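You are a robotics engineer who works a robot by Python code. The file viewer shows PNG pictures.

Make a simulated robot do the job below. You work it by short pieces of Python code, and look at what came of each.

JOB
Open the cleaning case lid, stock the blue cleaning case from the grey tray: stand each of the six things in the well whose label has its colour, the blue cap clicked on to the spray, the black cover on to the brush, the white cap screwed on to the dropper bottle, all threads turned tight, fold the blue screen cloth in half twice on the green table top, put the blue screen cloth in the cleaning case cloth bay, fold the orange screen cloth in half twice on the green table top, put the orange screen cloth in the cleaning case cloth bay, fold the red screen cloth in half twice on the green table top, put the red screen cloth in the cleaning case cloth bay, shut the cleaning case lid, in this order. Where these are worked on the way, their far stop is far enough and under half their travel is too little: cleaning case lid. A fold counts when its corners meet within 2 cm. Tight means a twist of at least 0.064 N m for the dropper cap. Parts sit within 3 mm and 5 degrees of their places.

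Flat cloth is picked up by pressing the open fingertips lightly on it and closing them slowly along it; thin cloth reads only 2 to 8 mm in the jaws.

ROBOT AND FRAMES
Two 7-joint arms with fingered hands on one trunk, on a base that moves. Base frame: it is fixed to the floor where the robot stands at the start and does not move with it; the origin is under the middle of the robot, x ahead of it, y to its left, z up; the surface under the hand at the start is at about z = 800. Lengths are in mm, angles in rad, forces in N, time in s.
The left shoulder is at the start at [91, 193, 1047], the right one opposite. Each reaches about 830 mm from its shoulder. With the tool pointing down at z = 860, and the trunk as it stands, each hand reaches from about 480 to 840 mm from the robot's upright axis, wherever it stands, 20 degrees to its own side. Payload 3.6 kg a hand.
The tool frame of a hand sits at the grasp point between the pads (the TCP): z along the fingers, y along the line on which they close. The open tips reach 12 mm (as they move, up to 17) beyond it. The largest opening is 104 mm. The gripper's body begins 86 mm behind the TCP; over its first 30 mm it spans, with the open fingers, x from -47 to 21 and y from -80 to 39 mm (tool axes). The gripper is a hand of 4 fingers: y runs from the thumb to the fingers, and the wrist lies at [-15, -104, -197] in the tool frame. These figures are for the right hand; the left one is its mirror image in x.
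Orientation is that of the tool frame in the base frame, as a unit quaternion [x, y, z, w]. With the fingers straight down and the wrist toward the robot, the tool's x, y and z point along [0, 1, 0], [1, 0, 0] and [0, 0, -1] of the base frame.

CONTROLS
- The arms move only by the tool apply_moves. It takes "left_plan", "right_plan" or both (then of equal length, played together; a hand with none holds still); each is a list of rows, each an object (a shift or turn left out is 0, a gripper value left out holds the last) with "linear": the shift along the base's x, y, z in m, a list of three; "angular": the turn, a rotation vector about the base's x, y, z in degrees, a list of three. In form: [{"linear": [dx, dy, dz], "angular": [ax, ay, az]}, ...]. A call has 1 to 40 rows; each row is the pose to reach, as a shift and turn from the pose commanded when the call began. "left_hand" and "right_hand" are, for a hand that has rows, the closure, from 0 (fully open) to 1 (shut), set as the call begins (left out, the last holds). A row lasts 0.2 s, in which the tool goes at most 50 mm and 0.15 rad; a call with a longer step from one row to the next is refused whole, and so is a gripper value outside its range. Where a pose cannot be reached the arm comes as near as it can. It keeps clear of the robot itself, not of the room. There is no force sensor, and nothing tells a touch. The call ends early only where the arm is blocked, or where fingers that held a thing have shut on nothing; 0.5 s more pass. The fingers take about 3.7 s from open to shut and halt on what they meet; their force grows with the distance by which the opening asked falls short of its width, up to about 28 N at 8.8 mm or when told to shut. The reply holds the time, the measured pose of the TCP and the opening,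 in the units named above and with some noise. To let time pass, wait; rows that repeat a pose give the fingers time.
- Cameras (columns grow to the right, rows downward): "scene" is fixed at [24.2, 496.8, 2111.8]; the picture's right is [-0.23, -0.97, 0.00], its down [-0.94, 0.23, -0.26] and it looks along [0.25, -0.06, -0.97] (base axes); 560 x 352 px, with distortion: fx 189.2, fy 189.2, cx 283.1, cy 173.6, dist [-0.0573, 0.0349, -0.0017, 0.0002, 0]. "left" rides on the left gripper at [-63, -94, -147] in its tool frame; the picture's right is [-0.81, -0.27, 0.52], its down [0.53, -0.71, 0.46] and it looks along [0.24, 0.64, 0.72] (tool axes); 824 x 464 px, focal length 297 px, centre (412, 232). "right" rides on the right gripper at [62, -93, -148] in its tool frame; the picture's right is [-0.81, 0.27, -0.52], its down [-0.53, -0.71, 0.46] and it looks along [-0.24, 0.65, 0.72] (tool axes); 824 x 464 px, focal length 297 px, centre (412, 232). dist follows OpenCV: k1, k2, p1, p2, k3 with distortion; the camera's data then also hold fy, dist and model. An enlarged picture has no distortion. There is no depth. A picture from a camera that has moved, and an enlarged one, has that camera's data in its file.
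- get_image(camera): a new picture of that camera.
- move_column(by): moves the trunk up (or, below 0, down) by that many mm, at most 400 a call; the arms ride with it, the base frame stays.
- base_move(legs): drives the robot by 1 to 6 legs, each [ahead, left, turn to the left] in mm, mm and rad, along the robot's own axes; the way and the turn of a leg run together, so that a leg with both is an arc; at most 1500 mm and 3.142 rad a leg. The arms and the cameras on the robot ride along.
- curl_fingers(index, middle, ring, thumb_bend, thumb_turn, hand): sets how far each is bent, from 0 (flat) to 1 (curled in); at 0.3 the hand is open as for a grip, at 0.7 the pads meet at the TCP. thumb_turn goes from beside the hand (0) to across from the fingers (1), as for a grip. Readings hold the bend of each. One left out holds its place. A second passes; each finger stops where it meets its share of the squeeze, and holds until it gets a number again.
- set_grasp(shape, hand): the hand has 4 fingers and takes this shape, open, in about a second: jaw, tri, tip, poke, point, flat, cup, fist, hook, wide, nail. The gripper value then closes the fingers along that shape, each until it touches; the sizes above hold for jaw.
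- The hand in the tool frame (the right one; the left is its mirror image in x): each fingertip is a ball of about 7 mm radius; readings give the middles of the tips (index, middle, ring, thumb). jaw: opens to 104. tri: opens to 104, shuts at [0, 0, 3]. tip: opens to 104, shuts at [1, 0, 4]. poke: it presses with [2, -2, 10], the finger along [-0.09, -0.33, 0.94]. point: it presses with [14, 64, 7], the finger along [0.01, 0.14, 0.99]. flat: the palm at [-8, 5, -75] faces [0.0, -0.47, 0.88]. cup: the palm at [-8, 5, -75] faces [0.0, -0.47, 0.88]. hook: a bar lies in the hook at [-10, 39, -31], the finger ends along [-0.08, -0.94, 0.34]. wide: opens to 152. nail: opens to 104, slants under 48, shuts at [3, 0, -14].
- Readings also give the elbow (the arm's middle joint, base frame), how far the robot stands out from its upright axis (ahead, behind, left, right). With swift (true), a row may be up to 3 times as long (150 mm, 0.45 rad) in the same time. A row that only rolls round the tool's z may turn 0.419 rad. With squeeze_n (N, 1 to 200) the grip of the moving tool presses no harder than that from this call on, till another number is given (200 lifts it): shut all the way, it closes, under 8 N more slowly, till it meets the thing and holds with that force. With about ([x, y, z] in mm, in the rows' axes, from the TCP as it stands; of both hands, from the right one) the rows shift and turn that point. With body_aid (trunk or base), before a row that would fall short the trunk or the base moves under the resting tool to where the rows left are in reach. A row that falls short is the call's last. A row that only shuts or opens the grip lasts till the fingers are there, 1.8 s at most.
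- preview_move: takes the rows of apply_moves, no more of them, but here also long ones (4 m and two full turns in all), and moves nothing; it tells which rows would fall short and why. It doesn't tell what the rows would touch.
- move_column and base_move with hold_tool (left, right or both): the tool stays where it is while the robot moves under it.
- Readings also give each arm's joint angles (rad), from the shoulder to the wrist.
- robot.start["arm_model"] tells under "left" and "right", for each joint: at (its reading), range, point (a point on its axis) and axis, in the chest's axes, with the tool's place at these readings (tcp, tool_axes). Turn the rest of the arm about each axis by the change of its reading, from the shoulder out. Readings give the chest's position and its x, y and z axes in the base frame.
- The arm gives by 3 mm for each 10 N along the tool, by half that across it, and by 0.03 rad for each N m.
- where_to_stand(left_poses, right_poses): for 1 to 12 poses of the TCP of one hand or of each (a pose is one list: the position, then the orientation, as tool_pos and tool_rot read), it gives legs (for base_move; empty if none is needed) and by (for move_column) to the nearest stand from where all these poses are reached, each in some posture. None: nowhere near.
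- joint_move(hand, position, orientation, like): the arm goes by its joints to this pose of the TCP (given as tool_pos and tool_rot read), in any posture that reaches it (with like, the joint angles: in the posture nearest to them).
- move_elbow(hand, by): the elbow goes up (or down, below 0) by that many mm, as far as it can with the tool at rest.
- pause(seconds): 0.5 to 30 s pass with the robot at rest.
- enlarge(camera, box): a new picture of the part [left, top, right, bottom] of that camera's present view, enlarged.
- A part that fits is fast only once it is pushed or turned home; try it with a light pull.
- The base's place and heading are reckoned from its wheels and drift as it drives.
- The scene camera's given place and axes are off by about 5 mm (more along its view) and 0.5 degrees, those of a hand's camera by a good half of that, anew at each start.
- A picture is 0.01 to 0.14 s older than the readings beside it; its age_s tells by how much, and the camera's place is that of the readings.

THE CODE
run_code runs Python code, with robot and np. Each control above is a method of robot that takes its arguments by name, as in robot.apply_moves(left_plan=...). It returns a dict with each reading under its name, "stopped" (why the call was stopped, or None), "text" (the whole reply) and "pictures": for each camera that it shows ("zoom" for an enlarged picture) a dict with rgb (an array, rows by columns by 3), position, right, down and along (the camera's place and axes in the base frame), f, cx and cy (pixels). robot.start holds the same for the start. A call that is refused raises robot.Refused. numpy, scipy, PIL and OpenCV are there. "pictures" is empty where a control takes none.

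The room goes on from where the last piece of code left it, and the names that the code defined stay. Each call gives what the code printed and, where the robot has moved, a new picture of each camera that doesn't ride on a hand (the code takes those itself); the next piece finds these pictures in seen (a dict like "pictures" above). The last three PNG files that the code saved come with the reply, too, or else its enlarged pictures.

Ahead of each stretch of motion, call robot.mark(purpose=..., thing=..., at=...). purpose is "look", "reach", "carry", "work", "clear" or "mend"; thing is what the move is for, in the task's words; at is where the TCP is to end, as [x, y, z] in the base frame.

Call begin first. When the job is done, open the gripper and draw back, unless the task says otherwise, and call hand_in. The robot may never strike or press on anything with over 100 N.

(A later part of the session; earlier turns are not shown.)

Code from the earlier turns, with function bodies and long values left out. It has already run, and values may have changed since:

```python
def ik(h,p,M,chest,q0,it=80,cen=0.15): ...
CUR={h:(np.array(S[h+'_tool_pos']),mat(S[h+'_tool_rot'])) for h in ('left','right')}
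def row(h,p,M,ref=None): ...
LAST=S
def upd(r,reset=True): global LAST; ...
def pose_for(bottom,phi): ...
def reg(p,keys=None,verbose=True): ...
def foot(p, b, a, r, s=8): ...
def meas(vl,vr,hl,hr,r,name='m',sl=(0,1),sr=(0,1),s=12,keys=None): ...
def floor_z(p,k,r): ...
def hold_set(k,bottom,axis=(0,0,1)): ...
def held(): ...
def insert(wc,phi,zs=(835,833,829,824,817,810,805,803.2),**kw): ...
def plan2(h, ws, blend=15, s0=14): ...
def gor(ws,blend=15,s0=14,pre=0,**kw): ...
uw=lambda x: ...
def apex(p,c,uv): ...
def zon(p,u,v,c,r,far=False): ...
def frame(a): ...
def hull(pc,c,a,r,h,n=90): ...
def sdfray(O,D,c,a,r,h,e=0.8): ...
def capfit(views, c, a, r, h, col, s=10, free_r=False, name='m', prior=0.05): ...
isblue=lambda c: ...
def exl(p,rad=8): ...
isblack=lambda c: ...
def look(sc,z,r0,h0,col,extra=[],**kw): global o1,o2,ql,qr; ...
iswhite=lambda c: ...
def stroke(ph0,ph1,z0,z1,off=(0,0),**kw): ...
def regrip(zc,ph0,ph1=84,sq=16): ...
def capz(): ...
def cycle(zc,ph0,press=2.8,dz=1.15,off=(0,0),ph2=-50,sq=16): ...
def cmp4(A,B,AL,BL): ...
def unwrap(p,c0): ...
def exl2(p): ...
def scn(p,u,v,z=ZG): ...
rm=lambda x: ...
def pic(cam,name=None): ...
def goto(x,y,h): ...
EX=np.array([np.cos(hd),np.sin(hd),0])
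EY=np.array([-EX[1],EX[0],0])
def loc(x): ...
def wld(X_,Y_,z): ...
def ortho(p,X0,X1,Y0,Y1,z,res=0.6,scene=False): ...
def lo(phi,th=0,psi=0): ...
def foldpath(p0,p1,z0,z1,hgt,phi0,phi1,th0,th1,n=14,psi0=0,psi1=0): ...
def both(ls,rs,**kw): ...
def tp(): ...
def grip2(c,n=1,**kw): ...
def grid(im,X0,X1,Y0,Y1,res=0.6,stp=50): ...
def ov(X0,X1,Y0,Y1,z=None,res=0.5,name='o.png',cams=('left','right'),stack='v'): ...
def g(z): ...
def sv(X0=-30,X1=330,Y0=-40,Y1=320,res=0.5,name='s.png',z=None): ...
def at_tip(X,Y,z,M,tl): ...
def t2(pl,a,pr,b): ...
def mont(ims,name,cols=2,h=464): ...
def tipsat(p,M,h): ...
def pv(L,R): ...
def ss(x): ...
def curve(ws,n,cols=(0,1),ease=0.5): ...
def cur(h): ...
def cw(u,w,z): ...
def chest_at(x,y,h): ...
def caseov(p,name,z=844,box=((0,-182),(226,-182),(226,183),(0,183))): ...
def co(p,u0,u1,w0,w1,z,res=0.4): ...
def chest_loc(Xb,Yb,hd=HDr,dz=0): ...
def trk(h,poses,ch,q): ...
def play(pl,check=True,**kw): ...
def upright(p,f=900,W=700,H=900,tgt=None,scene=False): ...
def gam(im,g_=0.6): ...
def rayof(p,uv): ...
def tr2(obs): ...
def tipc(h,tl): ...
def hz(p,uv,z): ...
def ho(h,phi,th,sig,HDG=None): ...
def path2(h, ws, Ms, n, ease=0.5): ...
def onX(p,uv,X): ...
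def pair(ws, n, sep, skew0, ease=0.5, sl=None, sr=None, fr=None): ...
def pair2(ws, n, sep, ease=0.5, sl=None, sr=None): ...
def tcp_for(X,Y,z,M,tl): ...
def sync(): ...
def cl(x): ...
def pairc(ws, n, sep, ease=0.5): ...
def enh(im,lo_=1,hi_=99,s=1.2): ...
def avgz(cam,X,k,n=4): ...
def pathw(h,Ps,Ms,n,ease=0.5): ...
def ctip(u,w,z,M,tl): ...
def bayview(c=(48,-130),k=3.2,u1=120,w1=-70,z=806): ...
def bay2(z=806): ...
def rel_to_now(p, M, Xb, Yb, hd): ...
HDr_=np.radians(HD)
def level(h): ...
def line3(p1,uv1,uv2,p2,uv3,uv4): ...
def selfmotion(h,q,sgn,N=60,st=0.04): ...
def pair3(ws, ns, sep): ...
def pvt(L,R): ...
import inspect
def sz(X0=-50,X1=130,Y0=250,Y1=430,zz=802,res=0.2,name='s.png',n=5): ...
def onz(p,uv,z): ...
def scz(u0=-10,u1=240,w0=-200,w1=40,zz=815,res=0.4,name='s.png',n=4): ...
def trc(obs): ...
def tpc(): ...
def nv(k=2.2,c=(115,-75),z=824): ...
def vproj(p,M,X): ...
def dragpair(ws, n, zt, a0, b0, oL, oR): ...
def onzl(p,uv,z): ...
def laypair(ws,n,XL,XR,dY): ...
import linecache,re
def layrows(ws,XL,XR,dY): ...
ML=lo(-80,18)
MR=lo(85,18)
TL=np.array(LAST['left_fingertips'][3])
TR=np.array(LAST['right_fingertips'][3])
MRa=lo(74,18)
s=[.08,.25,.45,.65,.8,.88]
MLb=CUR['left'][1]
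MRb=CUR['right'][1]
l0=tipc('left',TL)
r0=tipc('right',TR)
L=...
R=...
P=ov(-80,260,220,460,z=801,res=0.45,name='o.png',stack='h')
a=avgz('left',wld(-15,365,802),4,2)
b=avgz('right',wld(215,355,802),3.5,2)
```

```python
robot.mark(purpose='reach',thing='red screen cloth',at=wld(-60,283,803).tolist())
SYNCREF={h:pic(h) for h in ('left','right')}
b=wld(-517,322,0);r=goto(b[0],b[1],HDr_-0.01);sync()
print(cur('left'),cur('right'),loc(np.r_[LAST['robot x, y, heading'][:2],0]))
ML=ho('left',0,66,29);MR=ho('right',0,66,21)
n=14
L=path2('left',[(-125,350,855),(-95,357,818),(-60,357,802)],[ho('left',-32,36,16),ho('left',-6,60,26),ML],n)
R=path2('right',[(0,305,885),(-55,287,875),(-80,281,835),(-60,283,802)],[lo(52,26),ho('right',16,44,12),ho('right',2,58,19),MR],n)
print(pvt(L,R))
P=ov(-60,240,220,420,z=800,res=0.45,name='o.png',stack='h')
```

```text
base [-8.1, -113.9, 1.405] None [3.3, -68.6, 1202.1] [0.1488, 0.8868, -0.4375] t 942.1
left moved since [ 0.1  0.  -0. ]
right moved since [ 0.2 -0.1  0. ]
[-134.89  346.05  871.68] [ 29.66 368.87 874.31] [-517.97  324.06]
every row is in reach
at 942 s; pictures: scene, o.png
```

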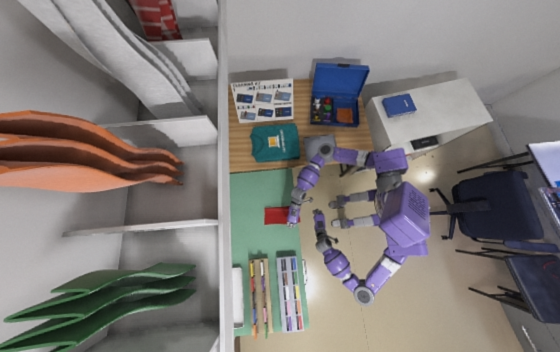

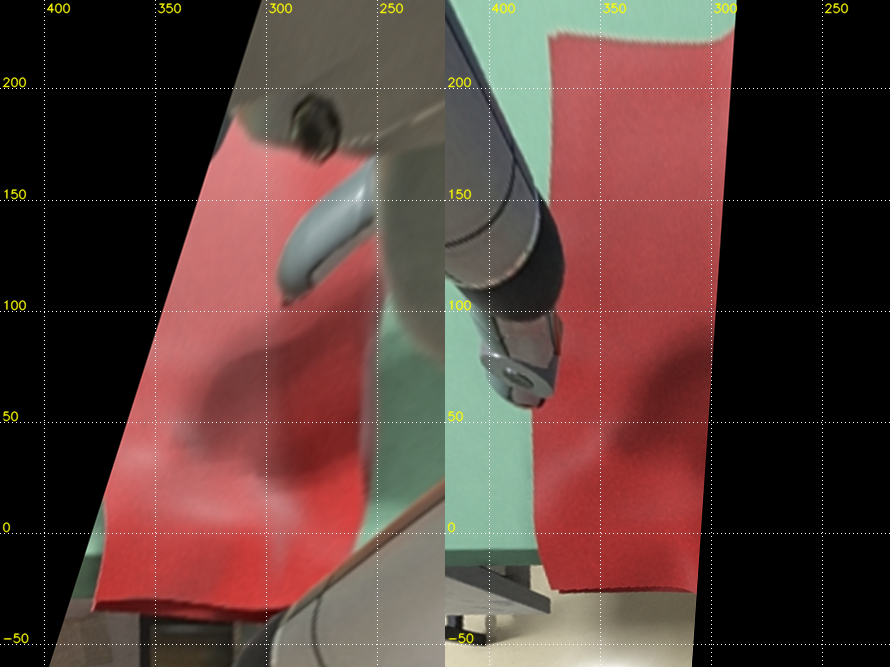

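```python
r=both(L,R,left_hand=0.55,right_hand=0.45);tp()
for h in ('left','right'): e=r[h+'_elbow'];print(h,loc(e),e[2],r[h+'_joint angles'])
a=avgz('left',wld(-22,315,798),4,2);b=avgz('right',wld(-22,330,798),4,2)
mont([gam(a['rgb'],.7),gam(b['rgb'],.7)],'a.png',cols=1)
_=sz(-60,120,240,420,801,0.22)
```

```text
left at [ 31.4 343.5 801.7] err [ 0.39 -0.09 -0.3 ] ang [-0.07  0.16  0.18] open 45.5 t 947.6
right at [104.3 332.4 801.7] err [ 0.2   0.39 -0.3 ] ang [0.06 0.18 0.08] open 59.3 t 947.6
left [[-47.3, 350.2, 828.9], [-39.1, 364.3, 826.6], [-70.3, 355.6, 772.1]]
right [[-43.7, 289.2, 834.2], [-38.7, 274.2, 830.9], [-70.8, 283.9, 766.3]]
left [-493.48  577.92] 890.0 [0.227, 0.25, -0.436, 1.569, 0.206, 0.579, 0.129]
right [-501.19   70.46] 889.0 [0.223, 0.229, -0.501, 1.593, 0.461, 0.576, -0.213]
at 948 s; pictures: scene, a.png, s.png
```

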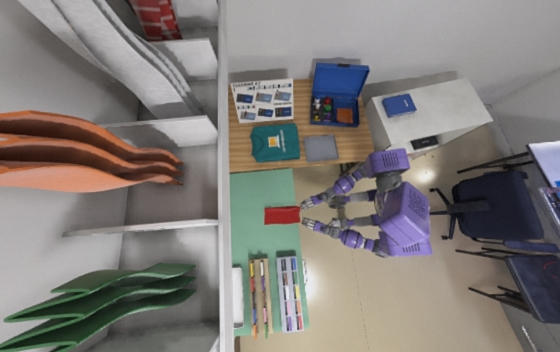

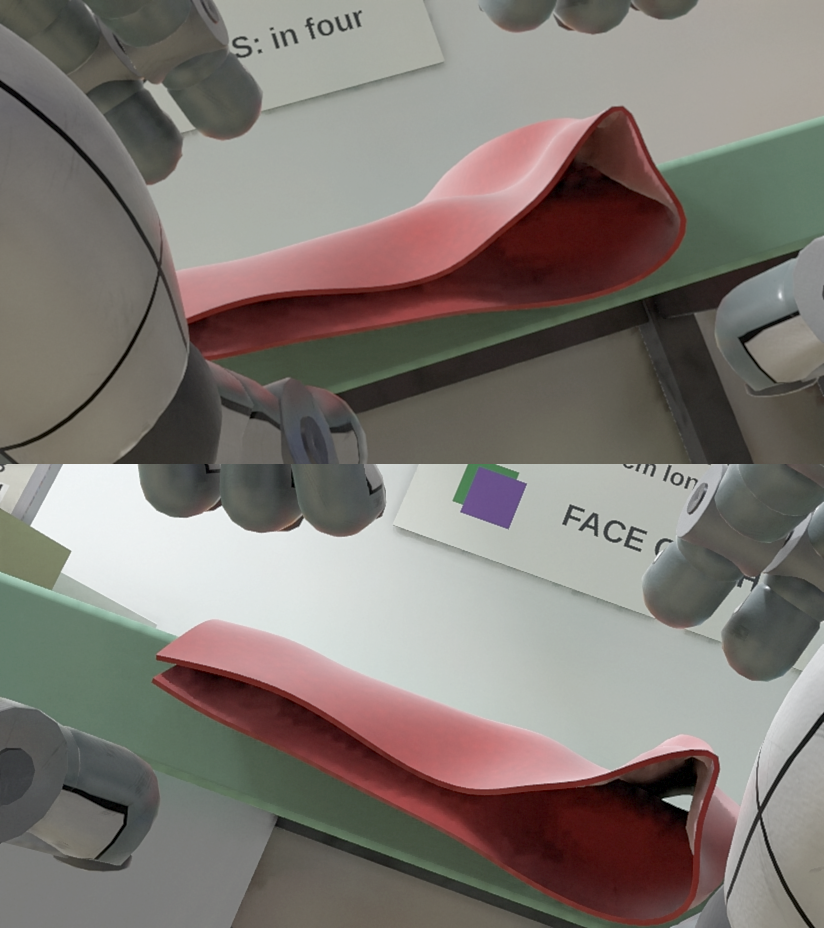

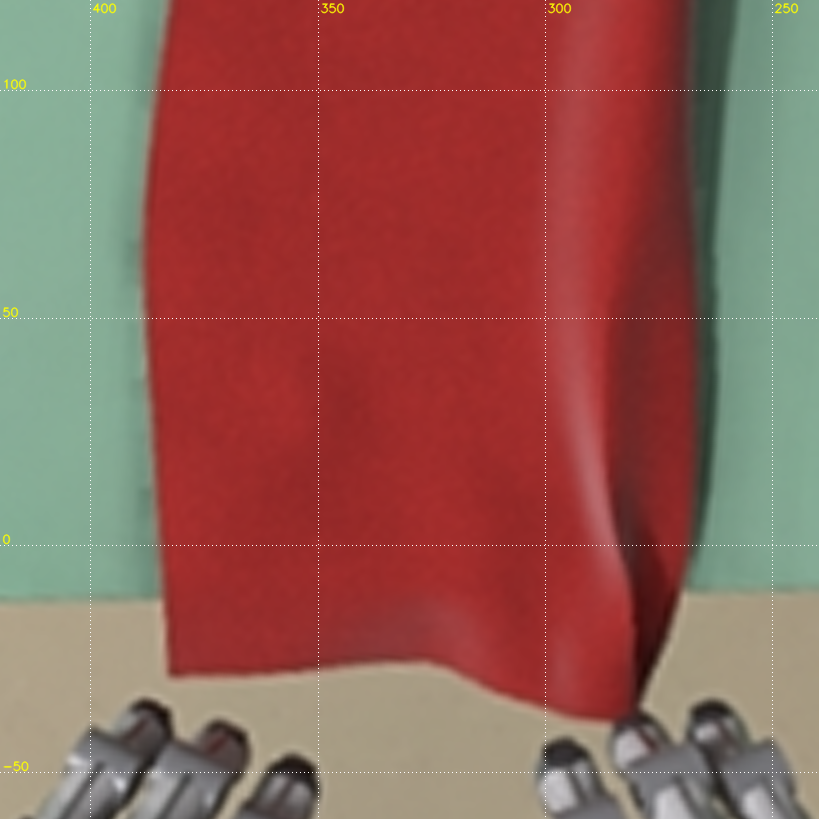

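```python
robot.mark(purpose='reach',thing='red screen cloth',at=wld(-19,286,807).tolist())
L=path2('left',[(-38,358,802.5),(-17.5,358,805)],[ML,ML],6);R=path2('right',[(-38,285,804),(-19,286,806)],[MR,MR],6)
r=both(L,R)
robot.mark(purpose='work',thing='red screen cloth',at=wld(-19,286,807).tolist())
zs_=[805.5,806,806,806.5,807,807,807.3,807.3,807.3,807.3,807.3]
r=both([(wld(-17.3,358,z),ML) for z in zs_],[(wld(-19,286,z),MR) for z in zs_],left_hand=1.0,right_hand=1.0,squeeze_n=15);tp()
print(r['left_fingertips'],r['right_fingertips'])
a=avgz('left',wld(-20,320,803),3.2,2);b=avgz('right',wld(-20,330,803),3.2,2)
mont([gam(a['rgb'],.7),gam(b['rgb'],.7)],'a.png',cols=1)
_=sv(-70,260,220,440,res=0.4,name='s.png',z=802)
```

```text
left at [ 36.9 385.6 804.7] err [ 0.23 -0.12 -0.3 ] ang [-0.12  0.03 -0.08] open 45.5 t 949.2
right at [107.2 373.2 804.9] err [-0.35  0.23 -1.1 ] ang [-0.27  0.21  0.  ] open 59.3 t 949.2
left at [ 37.7 384.9 807.1] err [ 1.   -1.02 -0.2 ] ang [-0.09  0.09 -0.17] open 0.0 t 954.1
right at [106.7 372.7 807.5] err [-0.85 -0.27  0.2 ] ang [-0.1   0.07  0.03] open 0.0 t 954.1
left [[-15.7, 348.9, 810.3], [-4.0, 364.2, 810.7], [-14.9, 360.1, 803.9]]
right [[-15.2, 294.8, 811.4], [-10.3, 277.3, 808.0], [-19.4, 287.1, 797.9]]
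[[-6.5, 4.0, 4.7], [12.0, 9.0, 6.4], [26.8, 5.0, -0.9], [4.9, -1.6, 2.1]] [[6.7, 5.3, 5.0], [-11.8, 4.2, 4.1], [-27.5, 1.8, -0.2], [-1.1, -8.8, 3.8]]
at 954 s; pictures: scene, a.png, s.png
```

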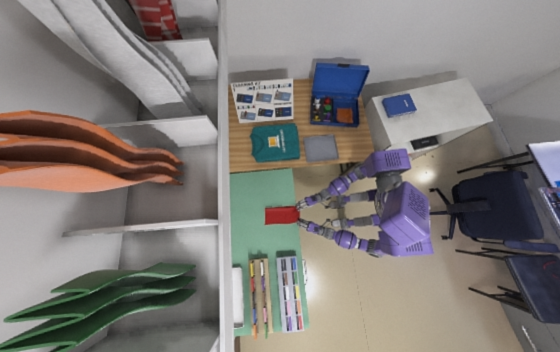

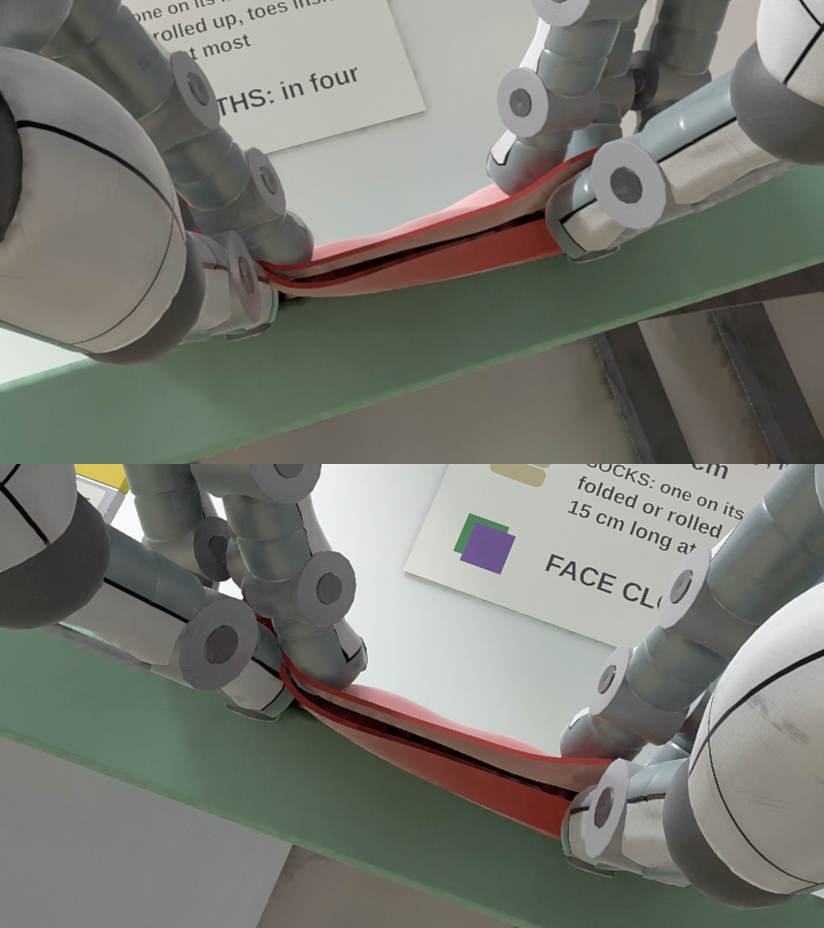

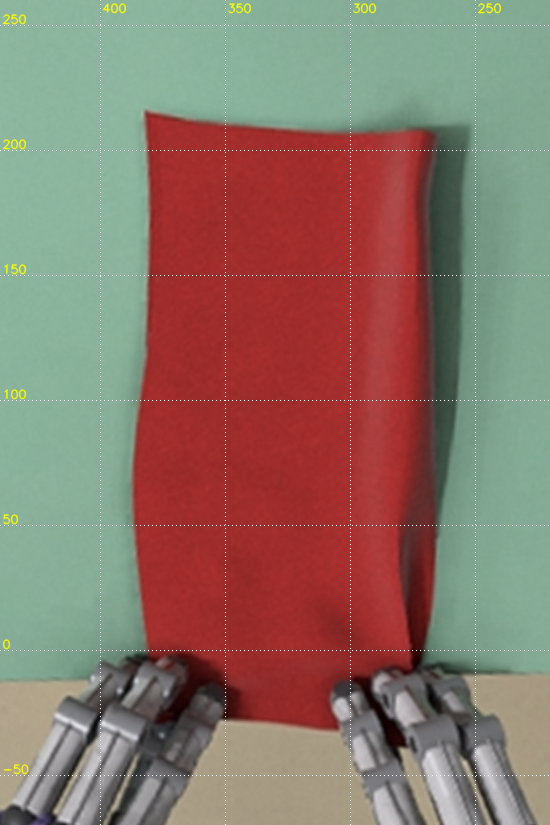

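```python
w0=[-18.15,322,807.3,0,66,-1.35,29,21]
for pull,mid in [([-125,322,918,0,50,0,30,20],[-80,322,932,0,33,0,30,20]),([-121,322,918,-4,54,-2,30,20],[-80,322,930,-4,36,-2,30,20]),([-118,322,922,0,48,0,31,20],[-75,322,932,0,31,0,30,20])]:
    L1,R1=pair3([w0,[-24,322,820,0,64.5,-1,29,21],[-70,322,868,0,58,-0.5,30,20.5],pull],[4,6,6],72)
    L2,R2=pair3([pull,mid,[-22,322,925,0,9,0,27,22],[35,322,891,0,-11,0,25,23],[74,322,834,0,-22,0,24,23]],[5,6,5,6],72)
    print(pvt(L1+L2,R1+R2))
```

```text
right hand would fall short: row 23, 24, 25, 26, 27, 28, 29, 30, 31, 32, 33, 34, 35, 36, 37, 38 (row 23: joint 5 at its end (1 is at the shoulder); short by 10.0 mm and 0
right hand would fall short: row 23, 24, 25, 26, 27, 28, 29, 30, 31, 32, 33, 34, 35, 36, 37, 38 (row 23: joint 5 at its end (1 is at the shoulder); short by 4.0 mm and 0.
every row is in reach
at 954 s; pictures: scene
```

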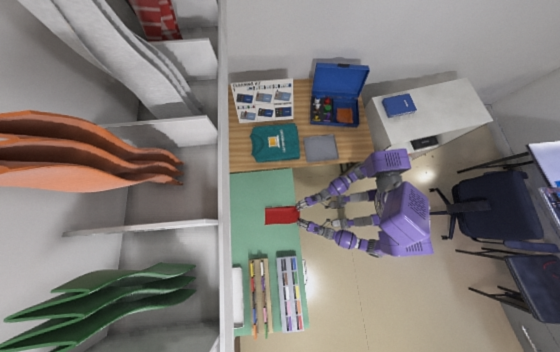

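```python
def f2(sl,sr,pull=(-120,920,49),end=74):
    p=[pull[0],322,pull[1],0,pull[2],0,sl,sr]
    L1,R1=pair3([w0,[-24,322,820,0,64.5,-1,29,21],[-70,322,868,0,58,-0.5,(29+sl)/2,(21+sr)/2],p],[4,6,6],72)
    L2,R2=pair3([p,[-77,322,932,0,32,0,sl,sr],[-22,322,925,0,9,0,(sl+24)/2,(sr+23)/2],[35,322,891,0,-11,0,25,23],[end,322,834,0,-22,0,24,23]],[5,6,5,6],72)
    return L1,R1,L2,R2
for sr in (16,18,20,22,24,26,28):
    L1,R1,L2,R2=f2(30,sr);print(sr,pvt(L1+L2,R1+R2)[:130])
for sl in (26,28,32,34):
    L1,R1,L2,R2=f2(sl,25);print('L',sl,pvt(L1+L2,R1+R2)[:130])
```

```text
16 right hand would fall short: row 23, 24, 25, 26, 27, 28, 29, 30, 31, 32, 33, 34, 35, 36, 37, 38 (row 23: joint 5 at its end (1 is 
18 right hand would fall short: row 22, 23, 24, 25, 26, 27, 28, 29, 30, 31, 32, 33, 34, 35, 36, 37, 38 (row 22: joint 5 at its end (1
20 every row is in reach
22 every row is in reach
24 every row is in reach
26 every row is in reach
28 every row is in reach
L 26 every row is in reach
L 28 every row is in reach
L 32 every row is in reach
L 34 every row is in reach
at 954 s; pictures: scene
```

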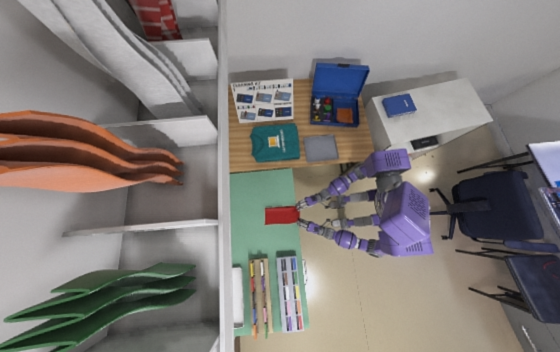

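```python
L1,R1,L2,R2=f2(30,24)
robot.mark(purpose='work',thing='red screen cloth',at=[float(v) for v in R1[-1][0]])
r=both(L1,R1);print(r['left_fingertips'],r['right_fingertips'])
for h in ('left','right'): e=r[h+'_elbow'];print(h,loc(e),e[2],r[h+'_joint angles'])
pl_=pic('left');pr_=pic('right');mont([gam(pl_['rgb'],.8),gam(pr_['rgb'],.8)],'a.png',cols=1)
_=sv(-130,150,230,420,res=0.35,name='s.png')
```

```text
left at [ 21.4 283.8 919. ] err [ 0.76 -0.68 -1.  ] ang [-0.3  -0.07 -0.26] open 0.0 t 958.6
right at [ 89.7 273.8 919.8] err [-2.05  0.58 -0.2 ] ang [-0.02  0.03  0.  ] open 0.0 t 958.6
[[-2.6, 2.8, 4.1], [12.2, 10.4, 5.9], [27.1, 4.1, -1.4], [7.8, -2.1, 1.2]] [[10.2, 0.8, 3.6], [-11.1, 2.7, 3.8], [-28.1, -0.2, -1.0], [-0.3, -7.8, 3.8]]
left [-580.66  572.21] 915.0 [-0.072, 0.215, -0.283, 2.347, 0.248, -0.225, 0.133]
right [-513.58  -17.56] 923.0 [0.161, 0.543, -0.67, 2.361, 2.176, 0.567, -1.738]
at 959 s; pictures: scene, a.png, s.png
```

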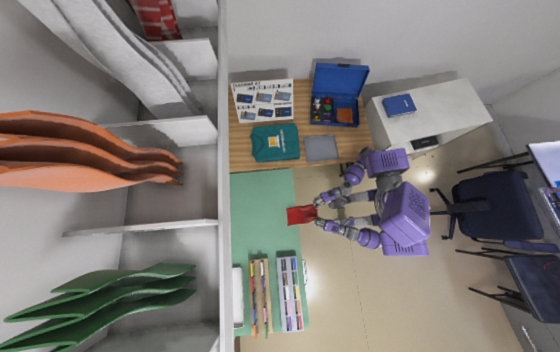

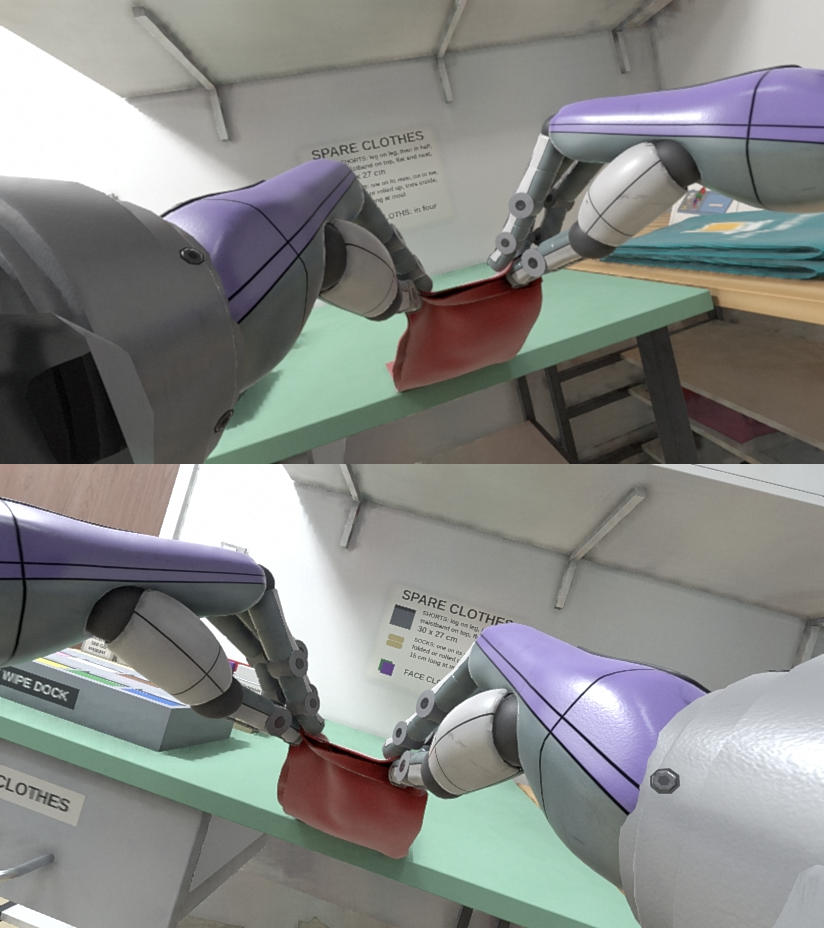

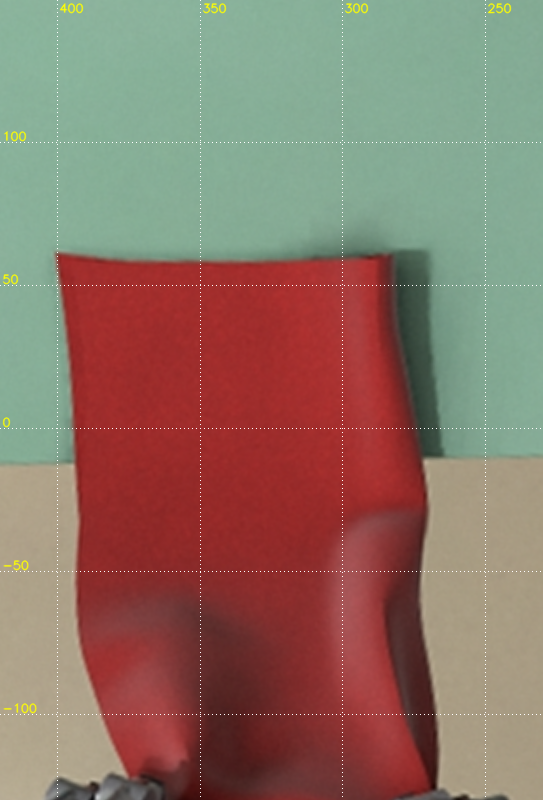

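```python
pull=[-120,322,920,0,49,0,30,24]
top=[32,326,1020,0,40,0,28,24]
A=pair3([pull,[-70,323,968,0,47,0,30,24],[-15,325,1010,0,43,0,29,24],top],[4,4,5],72)
down=[-58,326,926,0,32,0,29,24]
B=pair3([top,[2,326,985,0,37,0,28,24],[-36,326,950,0,34,0,29,24],down],[4,4,4],72)
Cc=pair3([down,[-18,326,921,0,10,0,27,23],[38,326,890,0,-11,0,25,23],[80,326,834,0,-22,0,24,23]],[4,4,6],72)
print(pvt(A[0]+B[0]+Cc[0],A[1]+B[1]+Cc[1]))
```

```text
right hand would fall short: row 12, 13, 14, 15, 16, 17, 26, 27, 28, 29, 30, 31, 32, 33, 34, 35, 36, 37, 38, 39 (row 12: joint 5 at its end (1 is at the shoulder); short
at 959 s; pictures: scene
```

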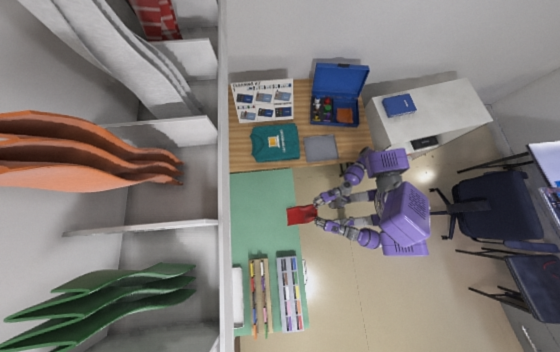

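```python
def relay(sr,tht,ph=0):
    top=[32,326,1020,ph,tht,0,28,sr]
    A=pair3([pull,[-70,323,968,ph/2,(49+tht)/2,0,30,(24+2*sr)/3],[-15,325,1010,ph,tht,0,29,sr],top],[4,4,5],72)
    down=[-58,326,926,ph/2,35,0,29,sr]
    B=pair3([top,[2,326,985,ph,(2*tht+35)/3,0,28,sr],[-36,326,950,ph,(tht+70)/3,0,29,sr],down],[4,4,4],72)
    Cc=pair3([down,[-18,326,921,0,12,0,27,(sr+24)/2],[38,326,890,0,-11,0,25,24],[80,326,834,0,-22,0,24,24]],[4,4,6],72)
    return A,B,Cc
print(robot.start['arm_model']['right'] if False else [ (j['range']) for j in robot.start['arm_model']['right']['joints']] if isinstance(robot.start['arm_model']['right'],dict) and 'joints' in robot.start['arm_model']['right'] else list(robot.start['arm_model']['right'])[:3])
for sr in (24,28,32,36):
    for tht in (30,45,60):
        A,B,Cc=relay(sr,tht);print(sr,tht,pvt(A[0]+B[0]+Cc[0],A[1]+B[1]+Cc[1])[:150])
```

```text
['at', 'range', 'point']
24 30 right hand would fall short: row 6, 7, 8, 9, 10, 11, 12, 13, 14, 15, 16, 17, 18, 19, 20, 27, 28, 29, 30, 31, 32, 33, 34, 35, 36, 37, 38, 39 (row 6: jo
24 45 right hand would fall short: row 27, 28, 29, 30, 31, 32, 33, 34, 35, 36, 37, 38, 39 (row 27: joint 5 at its end (1 is at the shoulder); short by 10.0 
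24 60 right hand would fall short: row 27, 28, 29, 30, 31, 32, 33, 34, 35, 36, 37, 38, 39 (row 27: joint 5 at its end (1 is at the shoulder); short by 11.0 
28 30 right hand would fall short: row 7, 8, 9, 10, 11, 12, 13, 14, 15, 16, 17, 18, 27, 28, 29, 30, 31, 32, 33, 34, 35, 36, 37, 38, 39 (row 7: joint 5 at it
28 45 right hand would fall short: row 27, 28, 29, 30, 31, 32, 33, 34, 35, 36, 37, 38, 39 (row 27: joint 5 at its end (1 is at the shoulder); short by 8.0 m
28 60 right hand would fall short: row 27, 28, 29, 30, 31, 32, 33, 34, 35, 36, 37, 38, 39 (row 27: joint 5 at its end (1 is at the shoulder); short by 8.0 m
32 30 right hand would fall short: row 8, 9, 10, 11, 12, 13, 14, 28, 29, 30, 31, 32, 33, 34, 35, 36, 37, 38, 39 (row 8: joint 3, 5 at its end (1 is at the s
32 45 right hand would fall short: row 27, 28, 29, 30, 31, 32, 33, 34, 35, 36, 37, 38, 39 (row 27: joint 5 at its end (1 is at the shoulder); short by 3.0 m
32 60 right hand would fall short: row 27, 28, 29, 30, 31, 32, 33, 34, 35, 36, 37, 38, 39 (row 27: joint 5 at its end (1 is at the shoulder); short by 3.0 m
36 30 right hand would fall short: row 28, 29, 30, 31, 32, 33, 34, 35, 36, 37, 38, 39 (row 28: joint 3, 5 at its end (1 is at the shoulder); short by 5.0 mm
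36 45 right hand would fall short: row 28, 29, 30, 31, 32, 33, 34, 35, 36, 37, 38, 39 (row 28: joint 3, 5 at its end (1 is at the shoulder); short by 5.0 mm
36 60 right hand would fall short: row 28, 29, 30, 31, 32, 33, 34, 35, 36, 37, 38, 39 (row 28: joint 3, 5 at its end (1 is at the shoulder); short by 5.0 mm
at 959 s; pictures: scene
```

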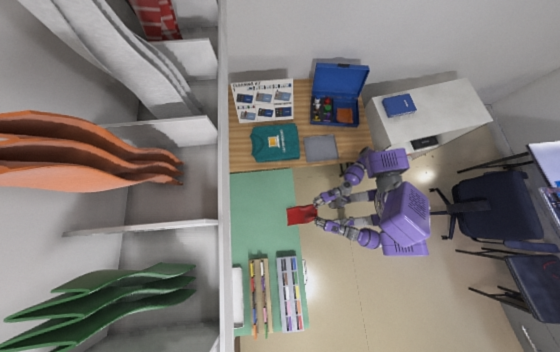

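```python
print('orig',pvt(L2,R2)[:120])
def relay2(srt,tht,srd,sre,thd=35):
    top=[32,326,1020,0,tht,0,28,srt]
    A=pair3([pull,[-70,323,968,0,(49+2*tht)/3,0,30,(24+srt)/2],[-15,325,1010,0,tht,0,29,srt],top],[4,4,5],72)
    down=[-58,326,926,0,thd,0,29,srd]
    B=pair3([top,[2,326,985,0,(2*tht+thd)/3,0,28,(2*srt+srd)/3],[-36,326,950,0,(tht+2*thd)/3,0,29,(srt+2*srd)/3],down],[4,4,4],72)
    Cc=pair3([down,[-18,326,921,0,12,0,27,(srd+sre)/2],[38,326,890,0,-11,0,25,sre],[80,326,834,0,-22,0,24,sre]],[4,4,6],72)
    return A,B,Cc
for a_ in [(28,48,30,30),(28,48,32,33),(30,50,34,36),(15,65,18,22),(10,68,15,22),(18,70,18,22),(20,72,20,22),(14,60,16,22),(8,60,12,22),(15,75,20,23)]:
    A,B,Cc=relay2(*a_);print(a_,pvt(A[0]+B[0]+Cc[0],A[1]+B[1]+Cc[1])[:150])
```

```text
orig right hand would fall short: row 6, 7, 8, 9, 10, 11, 12, 13, 14, 15, 16, 17, 18, 19, 20, 21, 22 (row 6: joint 5 at its e
(28, 48, 30, 30) right hand would fall short: row 28, 29, 30, 31, 32, 33, 34, 35, 36, 37, 38, 39 (row 28: joint 3, 5 at its end (1 is at the shoulder); short by 11.0 m
(28, 48, 32, 33) right hand would fall short: row 28, 29, 30, 31, 32, 33, 34, 35, 36, 37, 38, 39 (row 28: joint 3, 5 at its end (1 is at the shoulder); short by 4.0 mm
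(30, 50, 34, 36) right hand would fall short: row 29, 30, 31, 32, 33, 34, 35 (row 29: joint 3, 5 at its end (1 is at the shoulder); short by 6.0 mm and 0.052 rad; anot
(15, 65, 18, 22) right hand would fall short: row 27, 28, 29, 30, 31, 32, 33, 34, 35, 36, 37, 38, 39 (row 27: joint 5 at its end (1 is at the shoulder); short by 12.0 
(10, 68, 15, 22) right hand would fall short: row 27, 28, 29, 30, 31, 32, 33, 34, 35, 36, 37, 38, 39 (row 27: joint 5 at its end (1 is at the shoulder); short by 11.0 
(18, 70, 18, 22) right hand would fall short: row 27, 28, 29, 30, 31, 32, 33, 34, 35, 36, 37, 38, 39 (row 27: joint 5 at its end (1 is at the shoulder); short by 12.0 
(20, 72, 20, 22) right hand would fall short: row 27, 28, 29, 30, 31, 32, 33, 34, 35, 36, 37, 38, 39 (row 27: joint 5 at its end (1 is at the shoulder); short by 12.0 
(14, 60, 16, 22) right hand would fall short: row 27, 28, 29, 30, 31, 32, 33, 34, 35, 36, 37, 38, 39 (row 27: joint 5 at its end (1 is at the shoulder); short by 11.0 
(8, 60, 12, 22) right hand would fall short: row 27, 28, 29, 30, 31, 32, 33, 34, 35, 36, 37, 38, 39 (row 27: joint 5 at its end (1 is at the shoulder); short by 10.0 
(15, 75, 20, 23) right hand would fall short: row 27, 28, 29, 30, 31, 32, 33, 34, 35, 36, 37, 38, 39 (row 27: joint 5 at its end (1 is at the shoulder); short by 12.0
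at 959 s; pictures: scene
```

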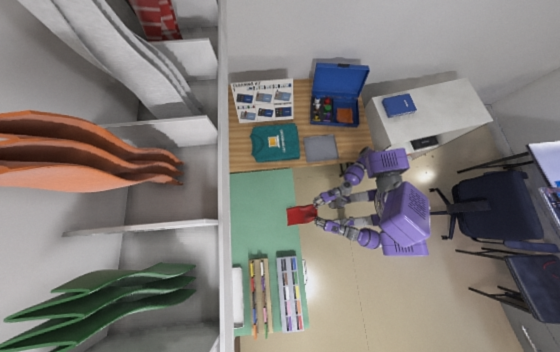

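```python
am=robot.start['arm_model']['right'];print(am['range']);
T=np.array(am['tool_axes']);ax=np.array(am['axis'])
print('j7 axis in tool',(T@ax[6]).round(3),(T.T@ax[6]).round(3))
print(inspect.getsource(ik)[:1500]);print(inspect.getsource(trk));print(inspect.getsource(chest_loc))
for h,s in (('left',-1),('right',1)):
    p,M=CUR[h];w=p+M@np.array([-15*s,-104,-197]);e=np.array(LAST[h+'_elbow']);f=(w-e)/np.linalg.norm(w-e)
    print(h,'forearm in tool',(M.T@f).round(3),'local',np.array([f@EX,f@EY,f[2]]).round(3),np.linalg.norm(w-e))
```

```text
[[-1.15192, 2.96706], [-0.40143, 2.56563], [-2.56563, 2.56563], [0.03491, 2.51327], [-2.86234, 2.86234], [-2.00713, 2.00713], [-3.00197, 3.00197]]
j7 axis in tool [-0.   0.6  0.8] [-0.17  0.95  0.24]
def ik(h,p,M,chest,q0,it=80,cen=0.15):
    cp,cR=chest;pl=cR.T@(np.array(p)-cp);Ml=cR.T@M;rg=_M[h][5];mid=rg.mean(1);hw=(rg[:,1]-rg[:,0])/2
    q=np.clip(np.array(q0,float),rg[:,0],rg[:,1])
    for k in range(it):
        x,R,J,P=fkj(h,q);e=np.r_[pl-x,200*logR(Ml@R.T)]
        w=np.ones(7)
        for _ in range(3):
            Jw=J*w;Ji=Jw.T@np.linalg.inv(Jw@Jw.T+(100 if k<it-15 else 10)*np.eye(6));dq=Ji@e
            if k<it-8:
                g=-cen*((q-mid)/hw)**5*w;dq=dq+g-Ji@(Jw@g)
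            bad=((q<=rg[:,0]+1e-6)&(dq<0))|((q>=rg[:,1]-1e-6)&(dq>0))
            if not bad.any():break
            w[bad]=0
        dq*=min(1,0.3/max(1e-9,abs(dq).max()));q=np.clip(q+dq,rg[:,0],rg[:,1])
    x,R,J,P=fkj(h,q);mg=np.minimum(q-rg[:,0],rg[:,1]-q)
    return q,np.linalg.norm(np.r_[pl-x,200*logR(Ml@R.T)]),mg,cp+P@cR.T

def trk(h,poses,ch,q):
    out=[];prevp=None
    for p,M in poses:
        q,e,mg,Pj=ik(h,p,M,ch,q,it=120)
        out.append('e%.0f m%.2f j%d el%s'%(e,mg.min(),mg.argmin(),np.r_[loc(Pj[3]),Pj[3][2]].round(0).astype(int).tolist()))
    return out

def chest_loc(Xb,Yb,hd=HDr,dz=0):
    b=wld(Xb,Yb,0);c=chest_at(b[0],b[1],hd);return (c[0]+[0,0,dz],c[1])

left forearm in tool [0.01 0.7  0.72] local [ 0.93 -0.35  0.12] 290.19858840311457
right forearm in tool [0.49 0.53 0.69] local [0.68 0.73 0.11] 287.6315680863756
at 959 s; pictures: none, as the robot has not moved
```

```python
def relay3(thu,sru,srt,phu=0):
    up=[-105,322,918,phu,thu,0,30,sru]
    U_=pair3([pull,up],[5],72)
    top=[32,326,1020,0,42,0,28,srt]
    A=pair3([up,[-65,323,965,phu,50,0,30,(sru+srt)/2],[-15,325,1010,0,44,0,29,srt],top],[5,4,4],72)
    down=[-58,326,926,0,32,0,29,26]
    B=pair3([top,[2,326,985,0,38,0,28,26],[-36,326,950,0,34,0,29,26],down],[3,3,3],72)
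    Cc=pair3([down,[-18,326,921,0,12,0,27,25],[38,326,890,0,-11,0,25,24],[80,326,834,0,-22,0,24,24]],[4,4,4],72)
    return U_,A,B,Cc
for a_ in [(64,32,28),(64,38,30),(70,32,28),(70,38,30),(70,44,32),(76,36,30),(64,44,32),(70,32,28,8),(70,30,28,14)]:
    S=relay3(*a_);print(a_,pvt(sum([x[0] for x in S],[]),sum([x[1] for x in S],[]))[:130])
```

```text
(64, 32, 28) right hand would fall short: row 29, 30, 31, 32, 33, 34, 35, 36, 37, 38, 39 (row 29: joint 5 at its end (1 is at the shoulder); sh
(64, 38, 30) right hand would fall short: row 29, 30, 31, 32, 33, 34, 35, 36, 37, 38, 39 (row 29: joint 5 at its end (1 is at the shoulder); sh
(70, 32, 28) right hand would fall short: row 29, 30, 31, 32, 33, 34, 35, 36, 37, 38, 39 (row 29: joint 5 at its end (1 is at the shoulder); sh
(70, 38, 30) right hand would fall short: row 29, 30, 31, 32, 33, 34, 35, 36, 37, 38, 39 (row 29: joint 5 at its end (1 is at the shoulder); sh
(70, 44, 32) right hand would fall short: row 29, 30, 31, 32, 33, 34, 35, 36, 37, 38, 39 (row 29: joint 5 at its end (1 is at the shoulder); sh
(76, 36, 30) right hand would fall short: row 29, 30, 31, 32, 33, 34, 35, 36, 37, 38, 39 (row 29: joint 5 at its end (1 is at the shoulder); sh
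(64, 44, 32) every row is in reach
(70, 32, 28, 8) right hand would fall short: row 29, 30, 31, 32, 33, 34, 35, 36, 37, 38, 39 (row 29: joint 5 at its end (1 is at the shoulder); sh
(70, 30, 28, 14) every row is in reach
at 959 s; pictures: scene
```

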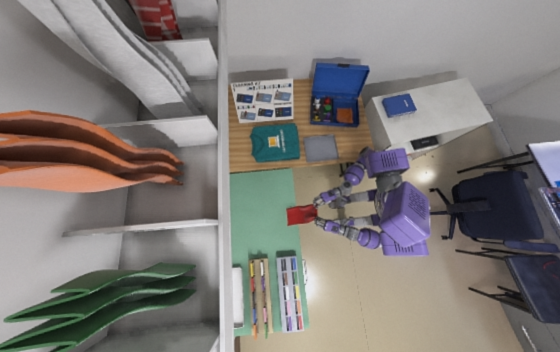

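```python
def relay4(sr,sl,ph,the=-22,tht=55):
    top=[32,326,1020,ph,tht,0,sl,sr]
    A=pair3([pull,[-70,323,968,ph/2,(49+tht)/2,0,(30+sl)/2,(24+sr)/2],[-15,325,1010,ph,tht,0,sl,sr],top],[4,4,4],72)
    down=[-58,326,926,ph,36,0,sl,sr]
    B=pair3([top,[2,326,985,ph,48,0,sl,sr],[-36,326,950,ph,42,0,sl,sr],down],[3,3,4],72)
    Cc=pair3([down,[-18,326,921,ph*0.6,14,0,sl,sr],[38,326,890,0,the/2,0,sl,sr],[80,326,834,0,the,0,sl,sr]],[5,5,6],72)
    return A,B,Cc
for a_ in [(16,32,0),(10,34,0),(4,36,0),(16,32,-12),(10,34,-12),(4,36,-12),(10,34,-20)]:
    S=relay4(*a_);
    t=robot.preview_move(left_plan=[row('left',*x) for s_ in S for x in s_[0]],right_plan=[row('right',*x) for s_ in S for x in s_[1]])['text'].split('\n')[0]
    print(a_,re.sub(r'(row \d+)(, \d+)+',r'\1..',t)[:260])
```

```text
(16, 32, 0) right hand would fall short: row 24.. (row 24: joint 5 at its end (1 is at the shoulder); short by 5.0 mm and 0.052 rad; another posture of the arm reaches the last pose; with body_aid the robot looks for a place from which the rows are in reach)
(10, 34, 0) right hand would fall short: row 25.. (row 25: joint 5 at its end (1 is at the shoulder); short by 6.0 mm and 0.052 rad; another posture of the arm reaches the last pose; with body_aid the robot looks for a place from which the rows are in reach)
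(4, 36, 0) every row is in reach
(16, 32, -12) right hand would fall short: row 27.. (row 27: the arm would meet the robot's body; short by 6.0 mm and 0.052 rad; another posture of the arm reaches the last pose; with body_aid the robot looks for a place from which the rows are in reach)
(10, 34, -12) right hand would fall short: row 30.. (row 30: the arm would meet the robot's body; short by 12.0 mm and 0.087 rad; another posture of the arm reaches the last pose; with body_aid the robot looks for a place from which the rows are in reach)
(4, 36, -12) every row is in reach
(10, 34, -20) right hand would fall short: row 30.. (row 30: the arm would meet the robot's body; short by 5.0 mm and 0.035 rad; another posture of the arm reaches the last pose; with body_aid the robot looks for a place from which the rows are in reach)
at 959 s; pictures: scene
```

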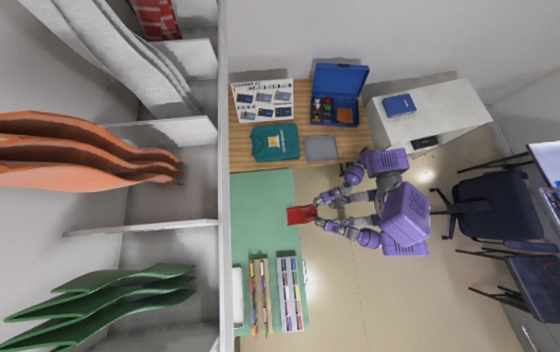

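```python
robot.mark(purpose='mend',thing='red screen cloth',at=[float(v) for v in wld(32,290,1020)])
up=[-103,322,920,0,64,0,30,32]
L,R=pair3([pull,up],[5],72)
r=both(L,R)
def wr():
    for h,s in (('left',-1),('right',1)):
        p,M=CUR[h];w=p+M@np.array([-15*s,-104,-197]);e=np.array(LAST[h+'_elbow']);f=(w-e)/np.linalg.norm(w-e);q=LAST[h+'_joint angles']
        print(h,'el',loc(e).round(),e[2],q,'lat %.2f vert %.2f'%(q[5]*np.sin(q[4]),q[5]*np.cos(q[4])))
wr()
```

```text
left at [ 24.7 300.6 919.4] err [ 1.41 -0.67 -0.6 ] ang [-0.15 -0.16 -0.14] open 0.0 t 960.2
right at [ 92.5 289.9 918.9] err [-1.91 -0.11 -1.1 ] ang [-0.35  0.03 -0.13] open 0.0 t 960.2
left el [-557.  591.] 910.0 [0.003, 0.284, -0.344, 2.149, 0.22, 0.183, 0.099] lat 0.04 vert 0.18
right el [-517.  -11.] 919.0 [0.148, 0.51, -0.564, 2.133, 1.075, 0.337, -0.628] lat 0.30 vert 0.16
at 960 s; pictures: scene
```

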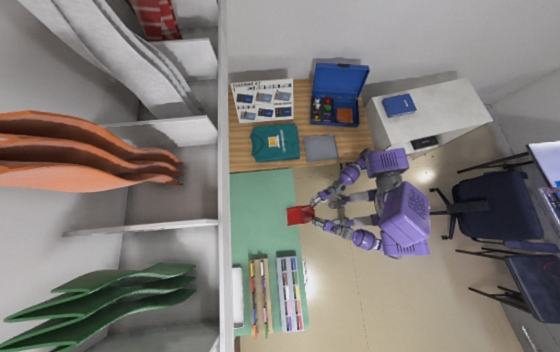

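```python
r=robot.move_elbow(hand='right',by=-10);upd(r,False);print(r['stopped'],r['text'][:200]);wr()
print(np.array(r['right_tool_pos'])-CUR['right'][0],r['right_fingertips'])
```

```text
None time_s: 961.0
left_tool_pos: [24.6, 300.6, 919.3]
left_tool_rot: [0.201, 0.806, 0.491, 0.262]
left_opening: 0.0
left_shape: jaw
left_bend: [0.69, 0.65, 0.71, 0.7, 1.0]
left_fingertips: [[-2.6, 2.8, 4.
left el [-557.  592.] 909.0 [0.003, 0.286, -0.344, 2.15, 0.222, 0.182, 0.099] lat 0.04 vert 0.18
right el [-527.    2.] 915.0 [0.119, 0.461, -0.51, 2.129, 0.916, 0.284, -0.49] lat 0.23 vert 0.17
[-2.01  0.39 -1.2 ] [[10.2, 0.8, 3.6], [-11.1, 2.7, 3.8], [-28.1, -0.2, -1.0], [0.6, -6.4, 3.7]]
at 961 s; pictures: scene
```

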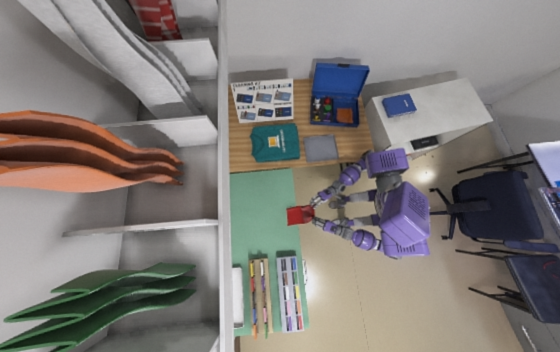

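```python
r=robot.move_elbow(hand='right',by=-14);upd(r,False);print(r['stopped'],r['text'][-300:]);wr()
```

```text
None .41]
right_elbow: [253.0, -194.0, 906.0]
trunk travel left (down, up): [-425.0, 111.0]
robot x, y, heading: [-8.2, -114.3, 1.405]
stands out: [440.0, 260.0, 340.0, 330.0]
chest position: [3.1, -68.5, 1202.2]
chest axes: [[0.1489, 0.8866, -0.4379], [-0.9862, 0.1655, -0.0001], [0.0724, 0.4318, 0.899]]
left el [-557.  592.] 909.0 [0.003, 0.286, -0.346, 2.149, 0.222, 0.182, 0.099] lat 0.04 vert 0.18
right el [-556.   54.] 906.0 [0.024, 0.272, -0.344, 2.129, -0.07, 0.185, 0.41] lat -0.01 vert 0.18
at 962 s; pictures: scene
```

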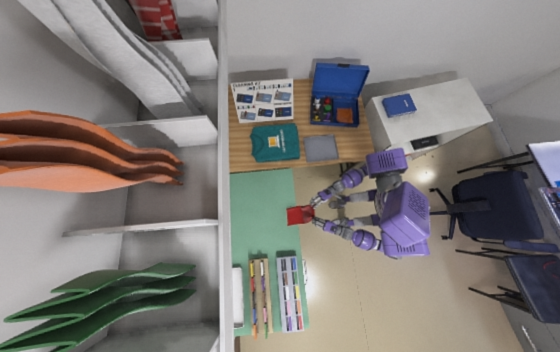

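```python
m1=[-80,323,955,0,49,0,30,31]
top=[32,326,1020,0,40,0,27,26]
A=pair3([up,m1,[-20,325,1008,0,43,0,28,28],top],[4,4,5],72)
down=[-58,326,926,0,30,0,27,24]
B=pair3([top,[2,326,985,0,37,0,27,25],[-36,326,950,0,33,0,27,24],down],[4,4,4],72)
Cc=pair3([down,[-18,326,921,0,10,0,26,23],[38,326,890,0,-11,0,25,23],[80,326,834,0,-22,0,24,23]],[4,4,6],72)
t=pvt(A[0]+B[0]+Cc[0],A[1]+B[1]+Cc[1]);print(t)
if 'every' in t:
    r=both(*A);wr();print(r['left_fingertips'],r['right_fingertips'])
    pl_=pic('left');pr_=pic('right');mont([gam(pl_['rgb'],.8),gam(pr_['rgb'],.8)],'a.png',cols=1)
    _=sv(-130,150,230,420,res=0.35,name='s.png')
```

```text
every row is in reach
left at [  42.1  435.  1018.7] err [ 1.64 -0.24 -1.3 ] ang [-0.27 -0.15 -0.21] open 0.0 t 965.4
right at [ 109.5  424.4 1018.4] err [-2.08  0.43 -1.6 ] ang [-0.16  0.37  0.44] open 0.0 t 965.4
left el [-354.  574.] 902.0 [0.682, 0.229, -0.311, 2.22, 0.185, -0.939, 0.518] lat -0.17 vert -0.92
right el [-350.   68.] 904.0 [0.717, 0.223, -0.387, 2.201, 0.115, -0.946, 0.578] lat -0.11 vert -0.94
[[-2.6, 2.8, 4.1], [12.1, 10.2, 6.7], [27.1, 4.1, -1.4], [8.2, -3.1, 1.9]] [[10.2, 0.8, 3.6], [-11.1, 2.7, 3.8], [-28.1, -0.2, -1.0], [-0.7, -7.1, 3.8]]
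at 966 s; pictures: scene, a.png, s.png
```

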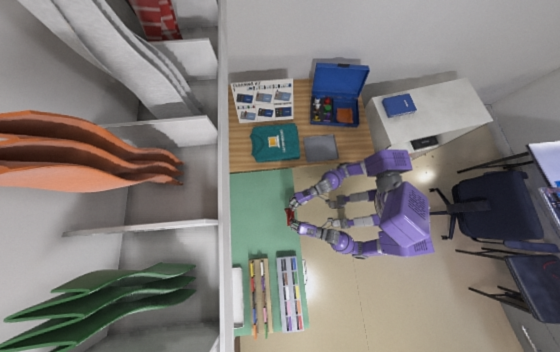

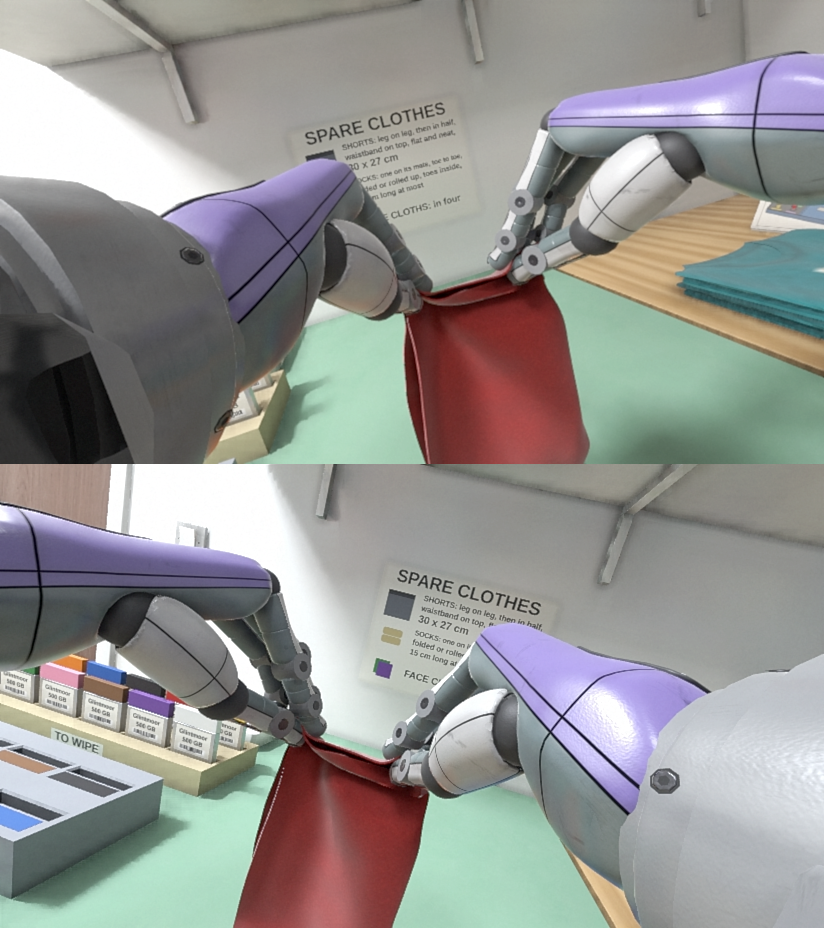

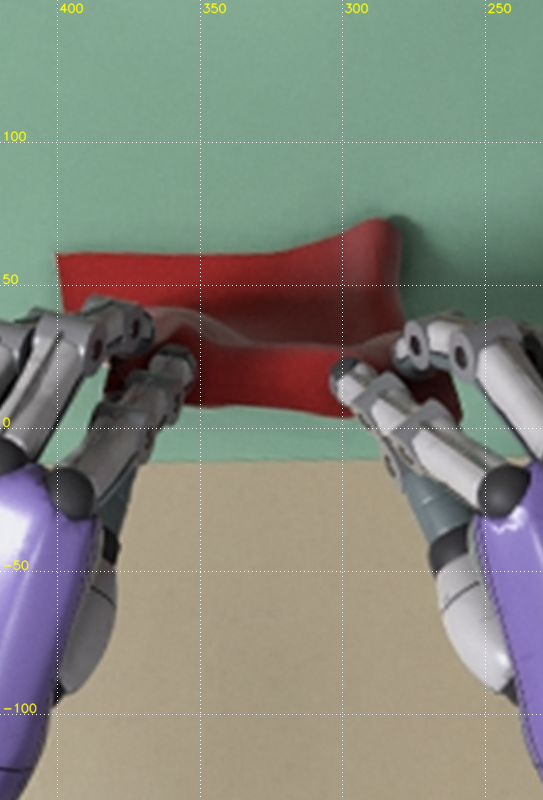

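```python
top2=[84,327,1025,0,38,0,27,26]
A=pair3([top,[58,326.5,1024,0,39,0,27,26],top2],[3,4],72)
r=both(*A)
_=sv(-60,200,230,430,res=0.35,name='s.png')
pl_=pic('left');pr_=pic('right');mont([gam(pl_['rgb'],.8),gam(pr_['rgb'],.8)],'a.png',cols=1)
```

```text
left at [  49.1  485.7 1023.8] err [ 1.49 -1.05 -1.2 ] ang [-0.11 -0.25 -0.37] open 0.0 t 967.4
right at [ 116.5  475.5 1024. ] err [-2.22  0.01 -1.  ] ang [-0.13 -0.03  0.42] open 0.0 t 967.4
at 968 s; pictures: scene, s.png, a.png
```

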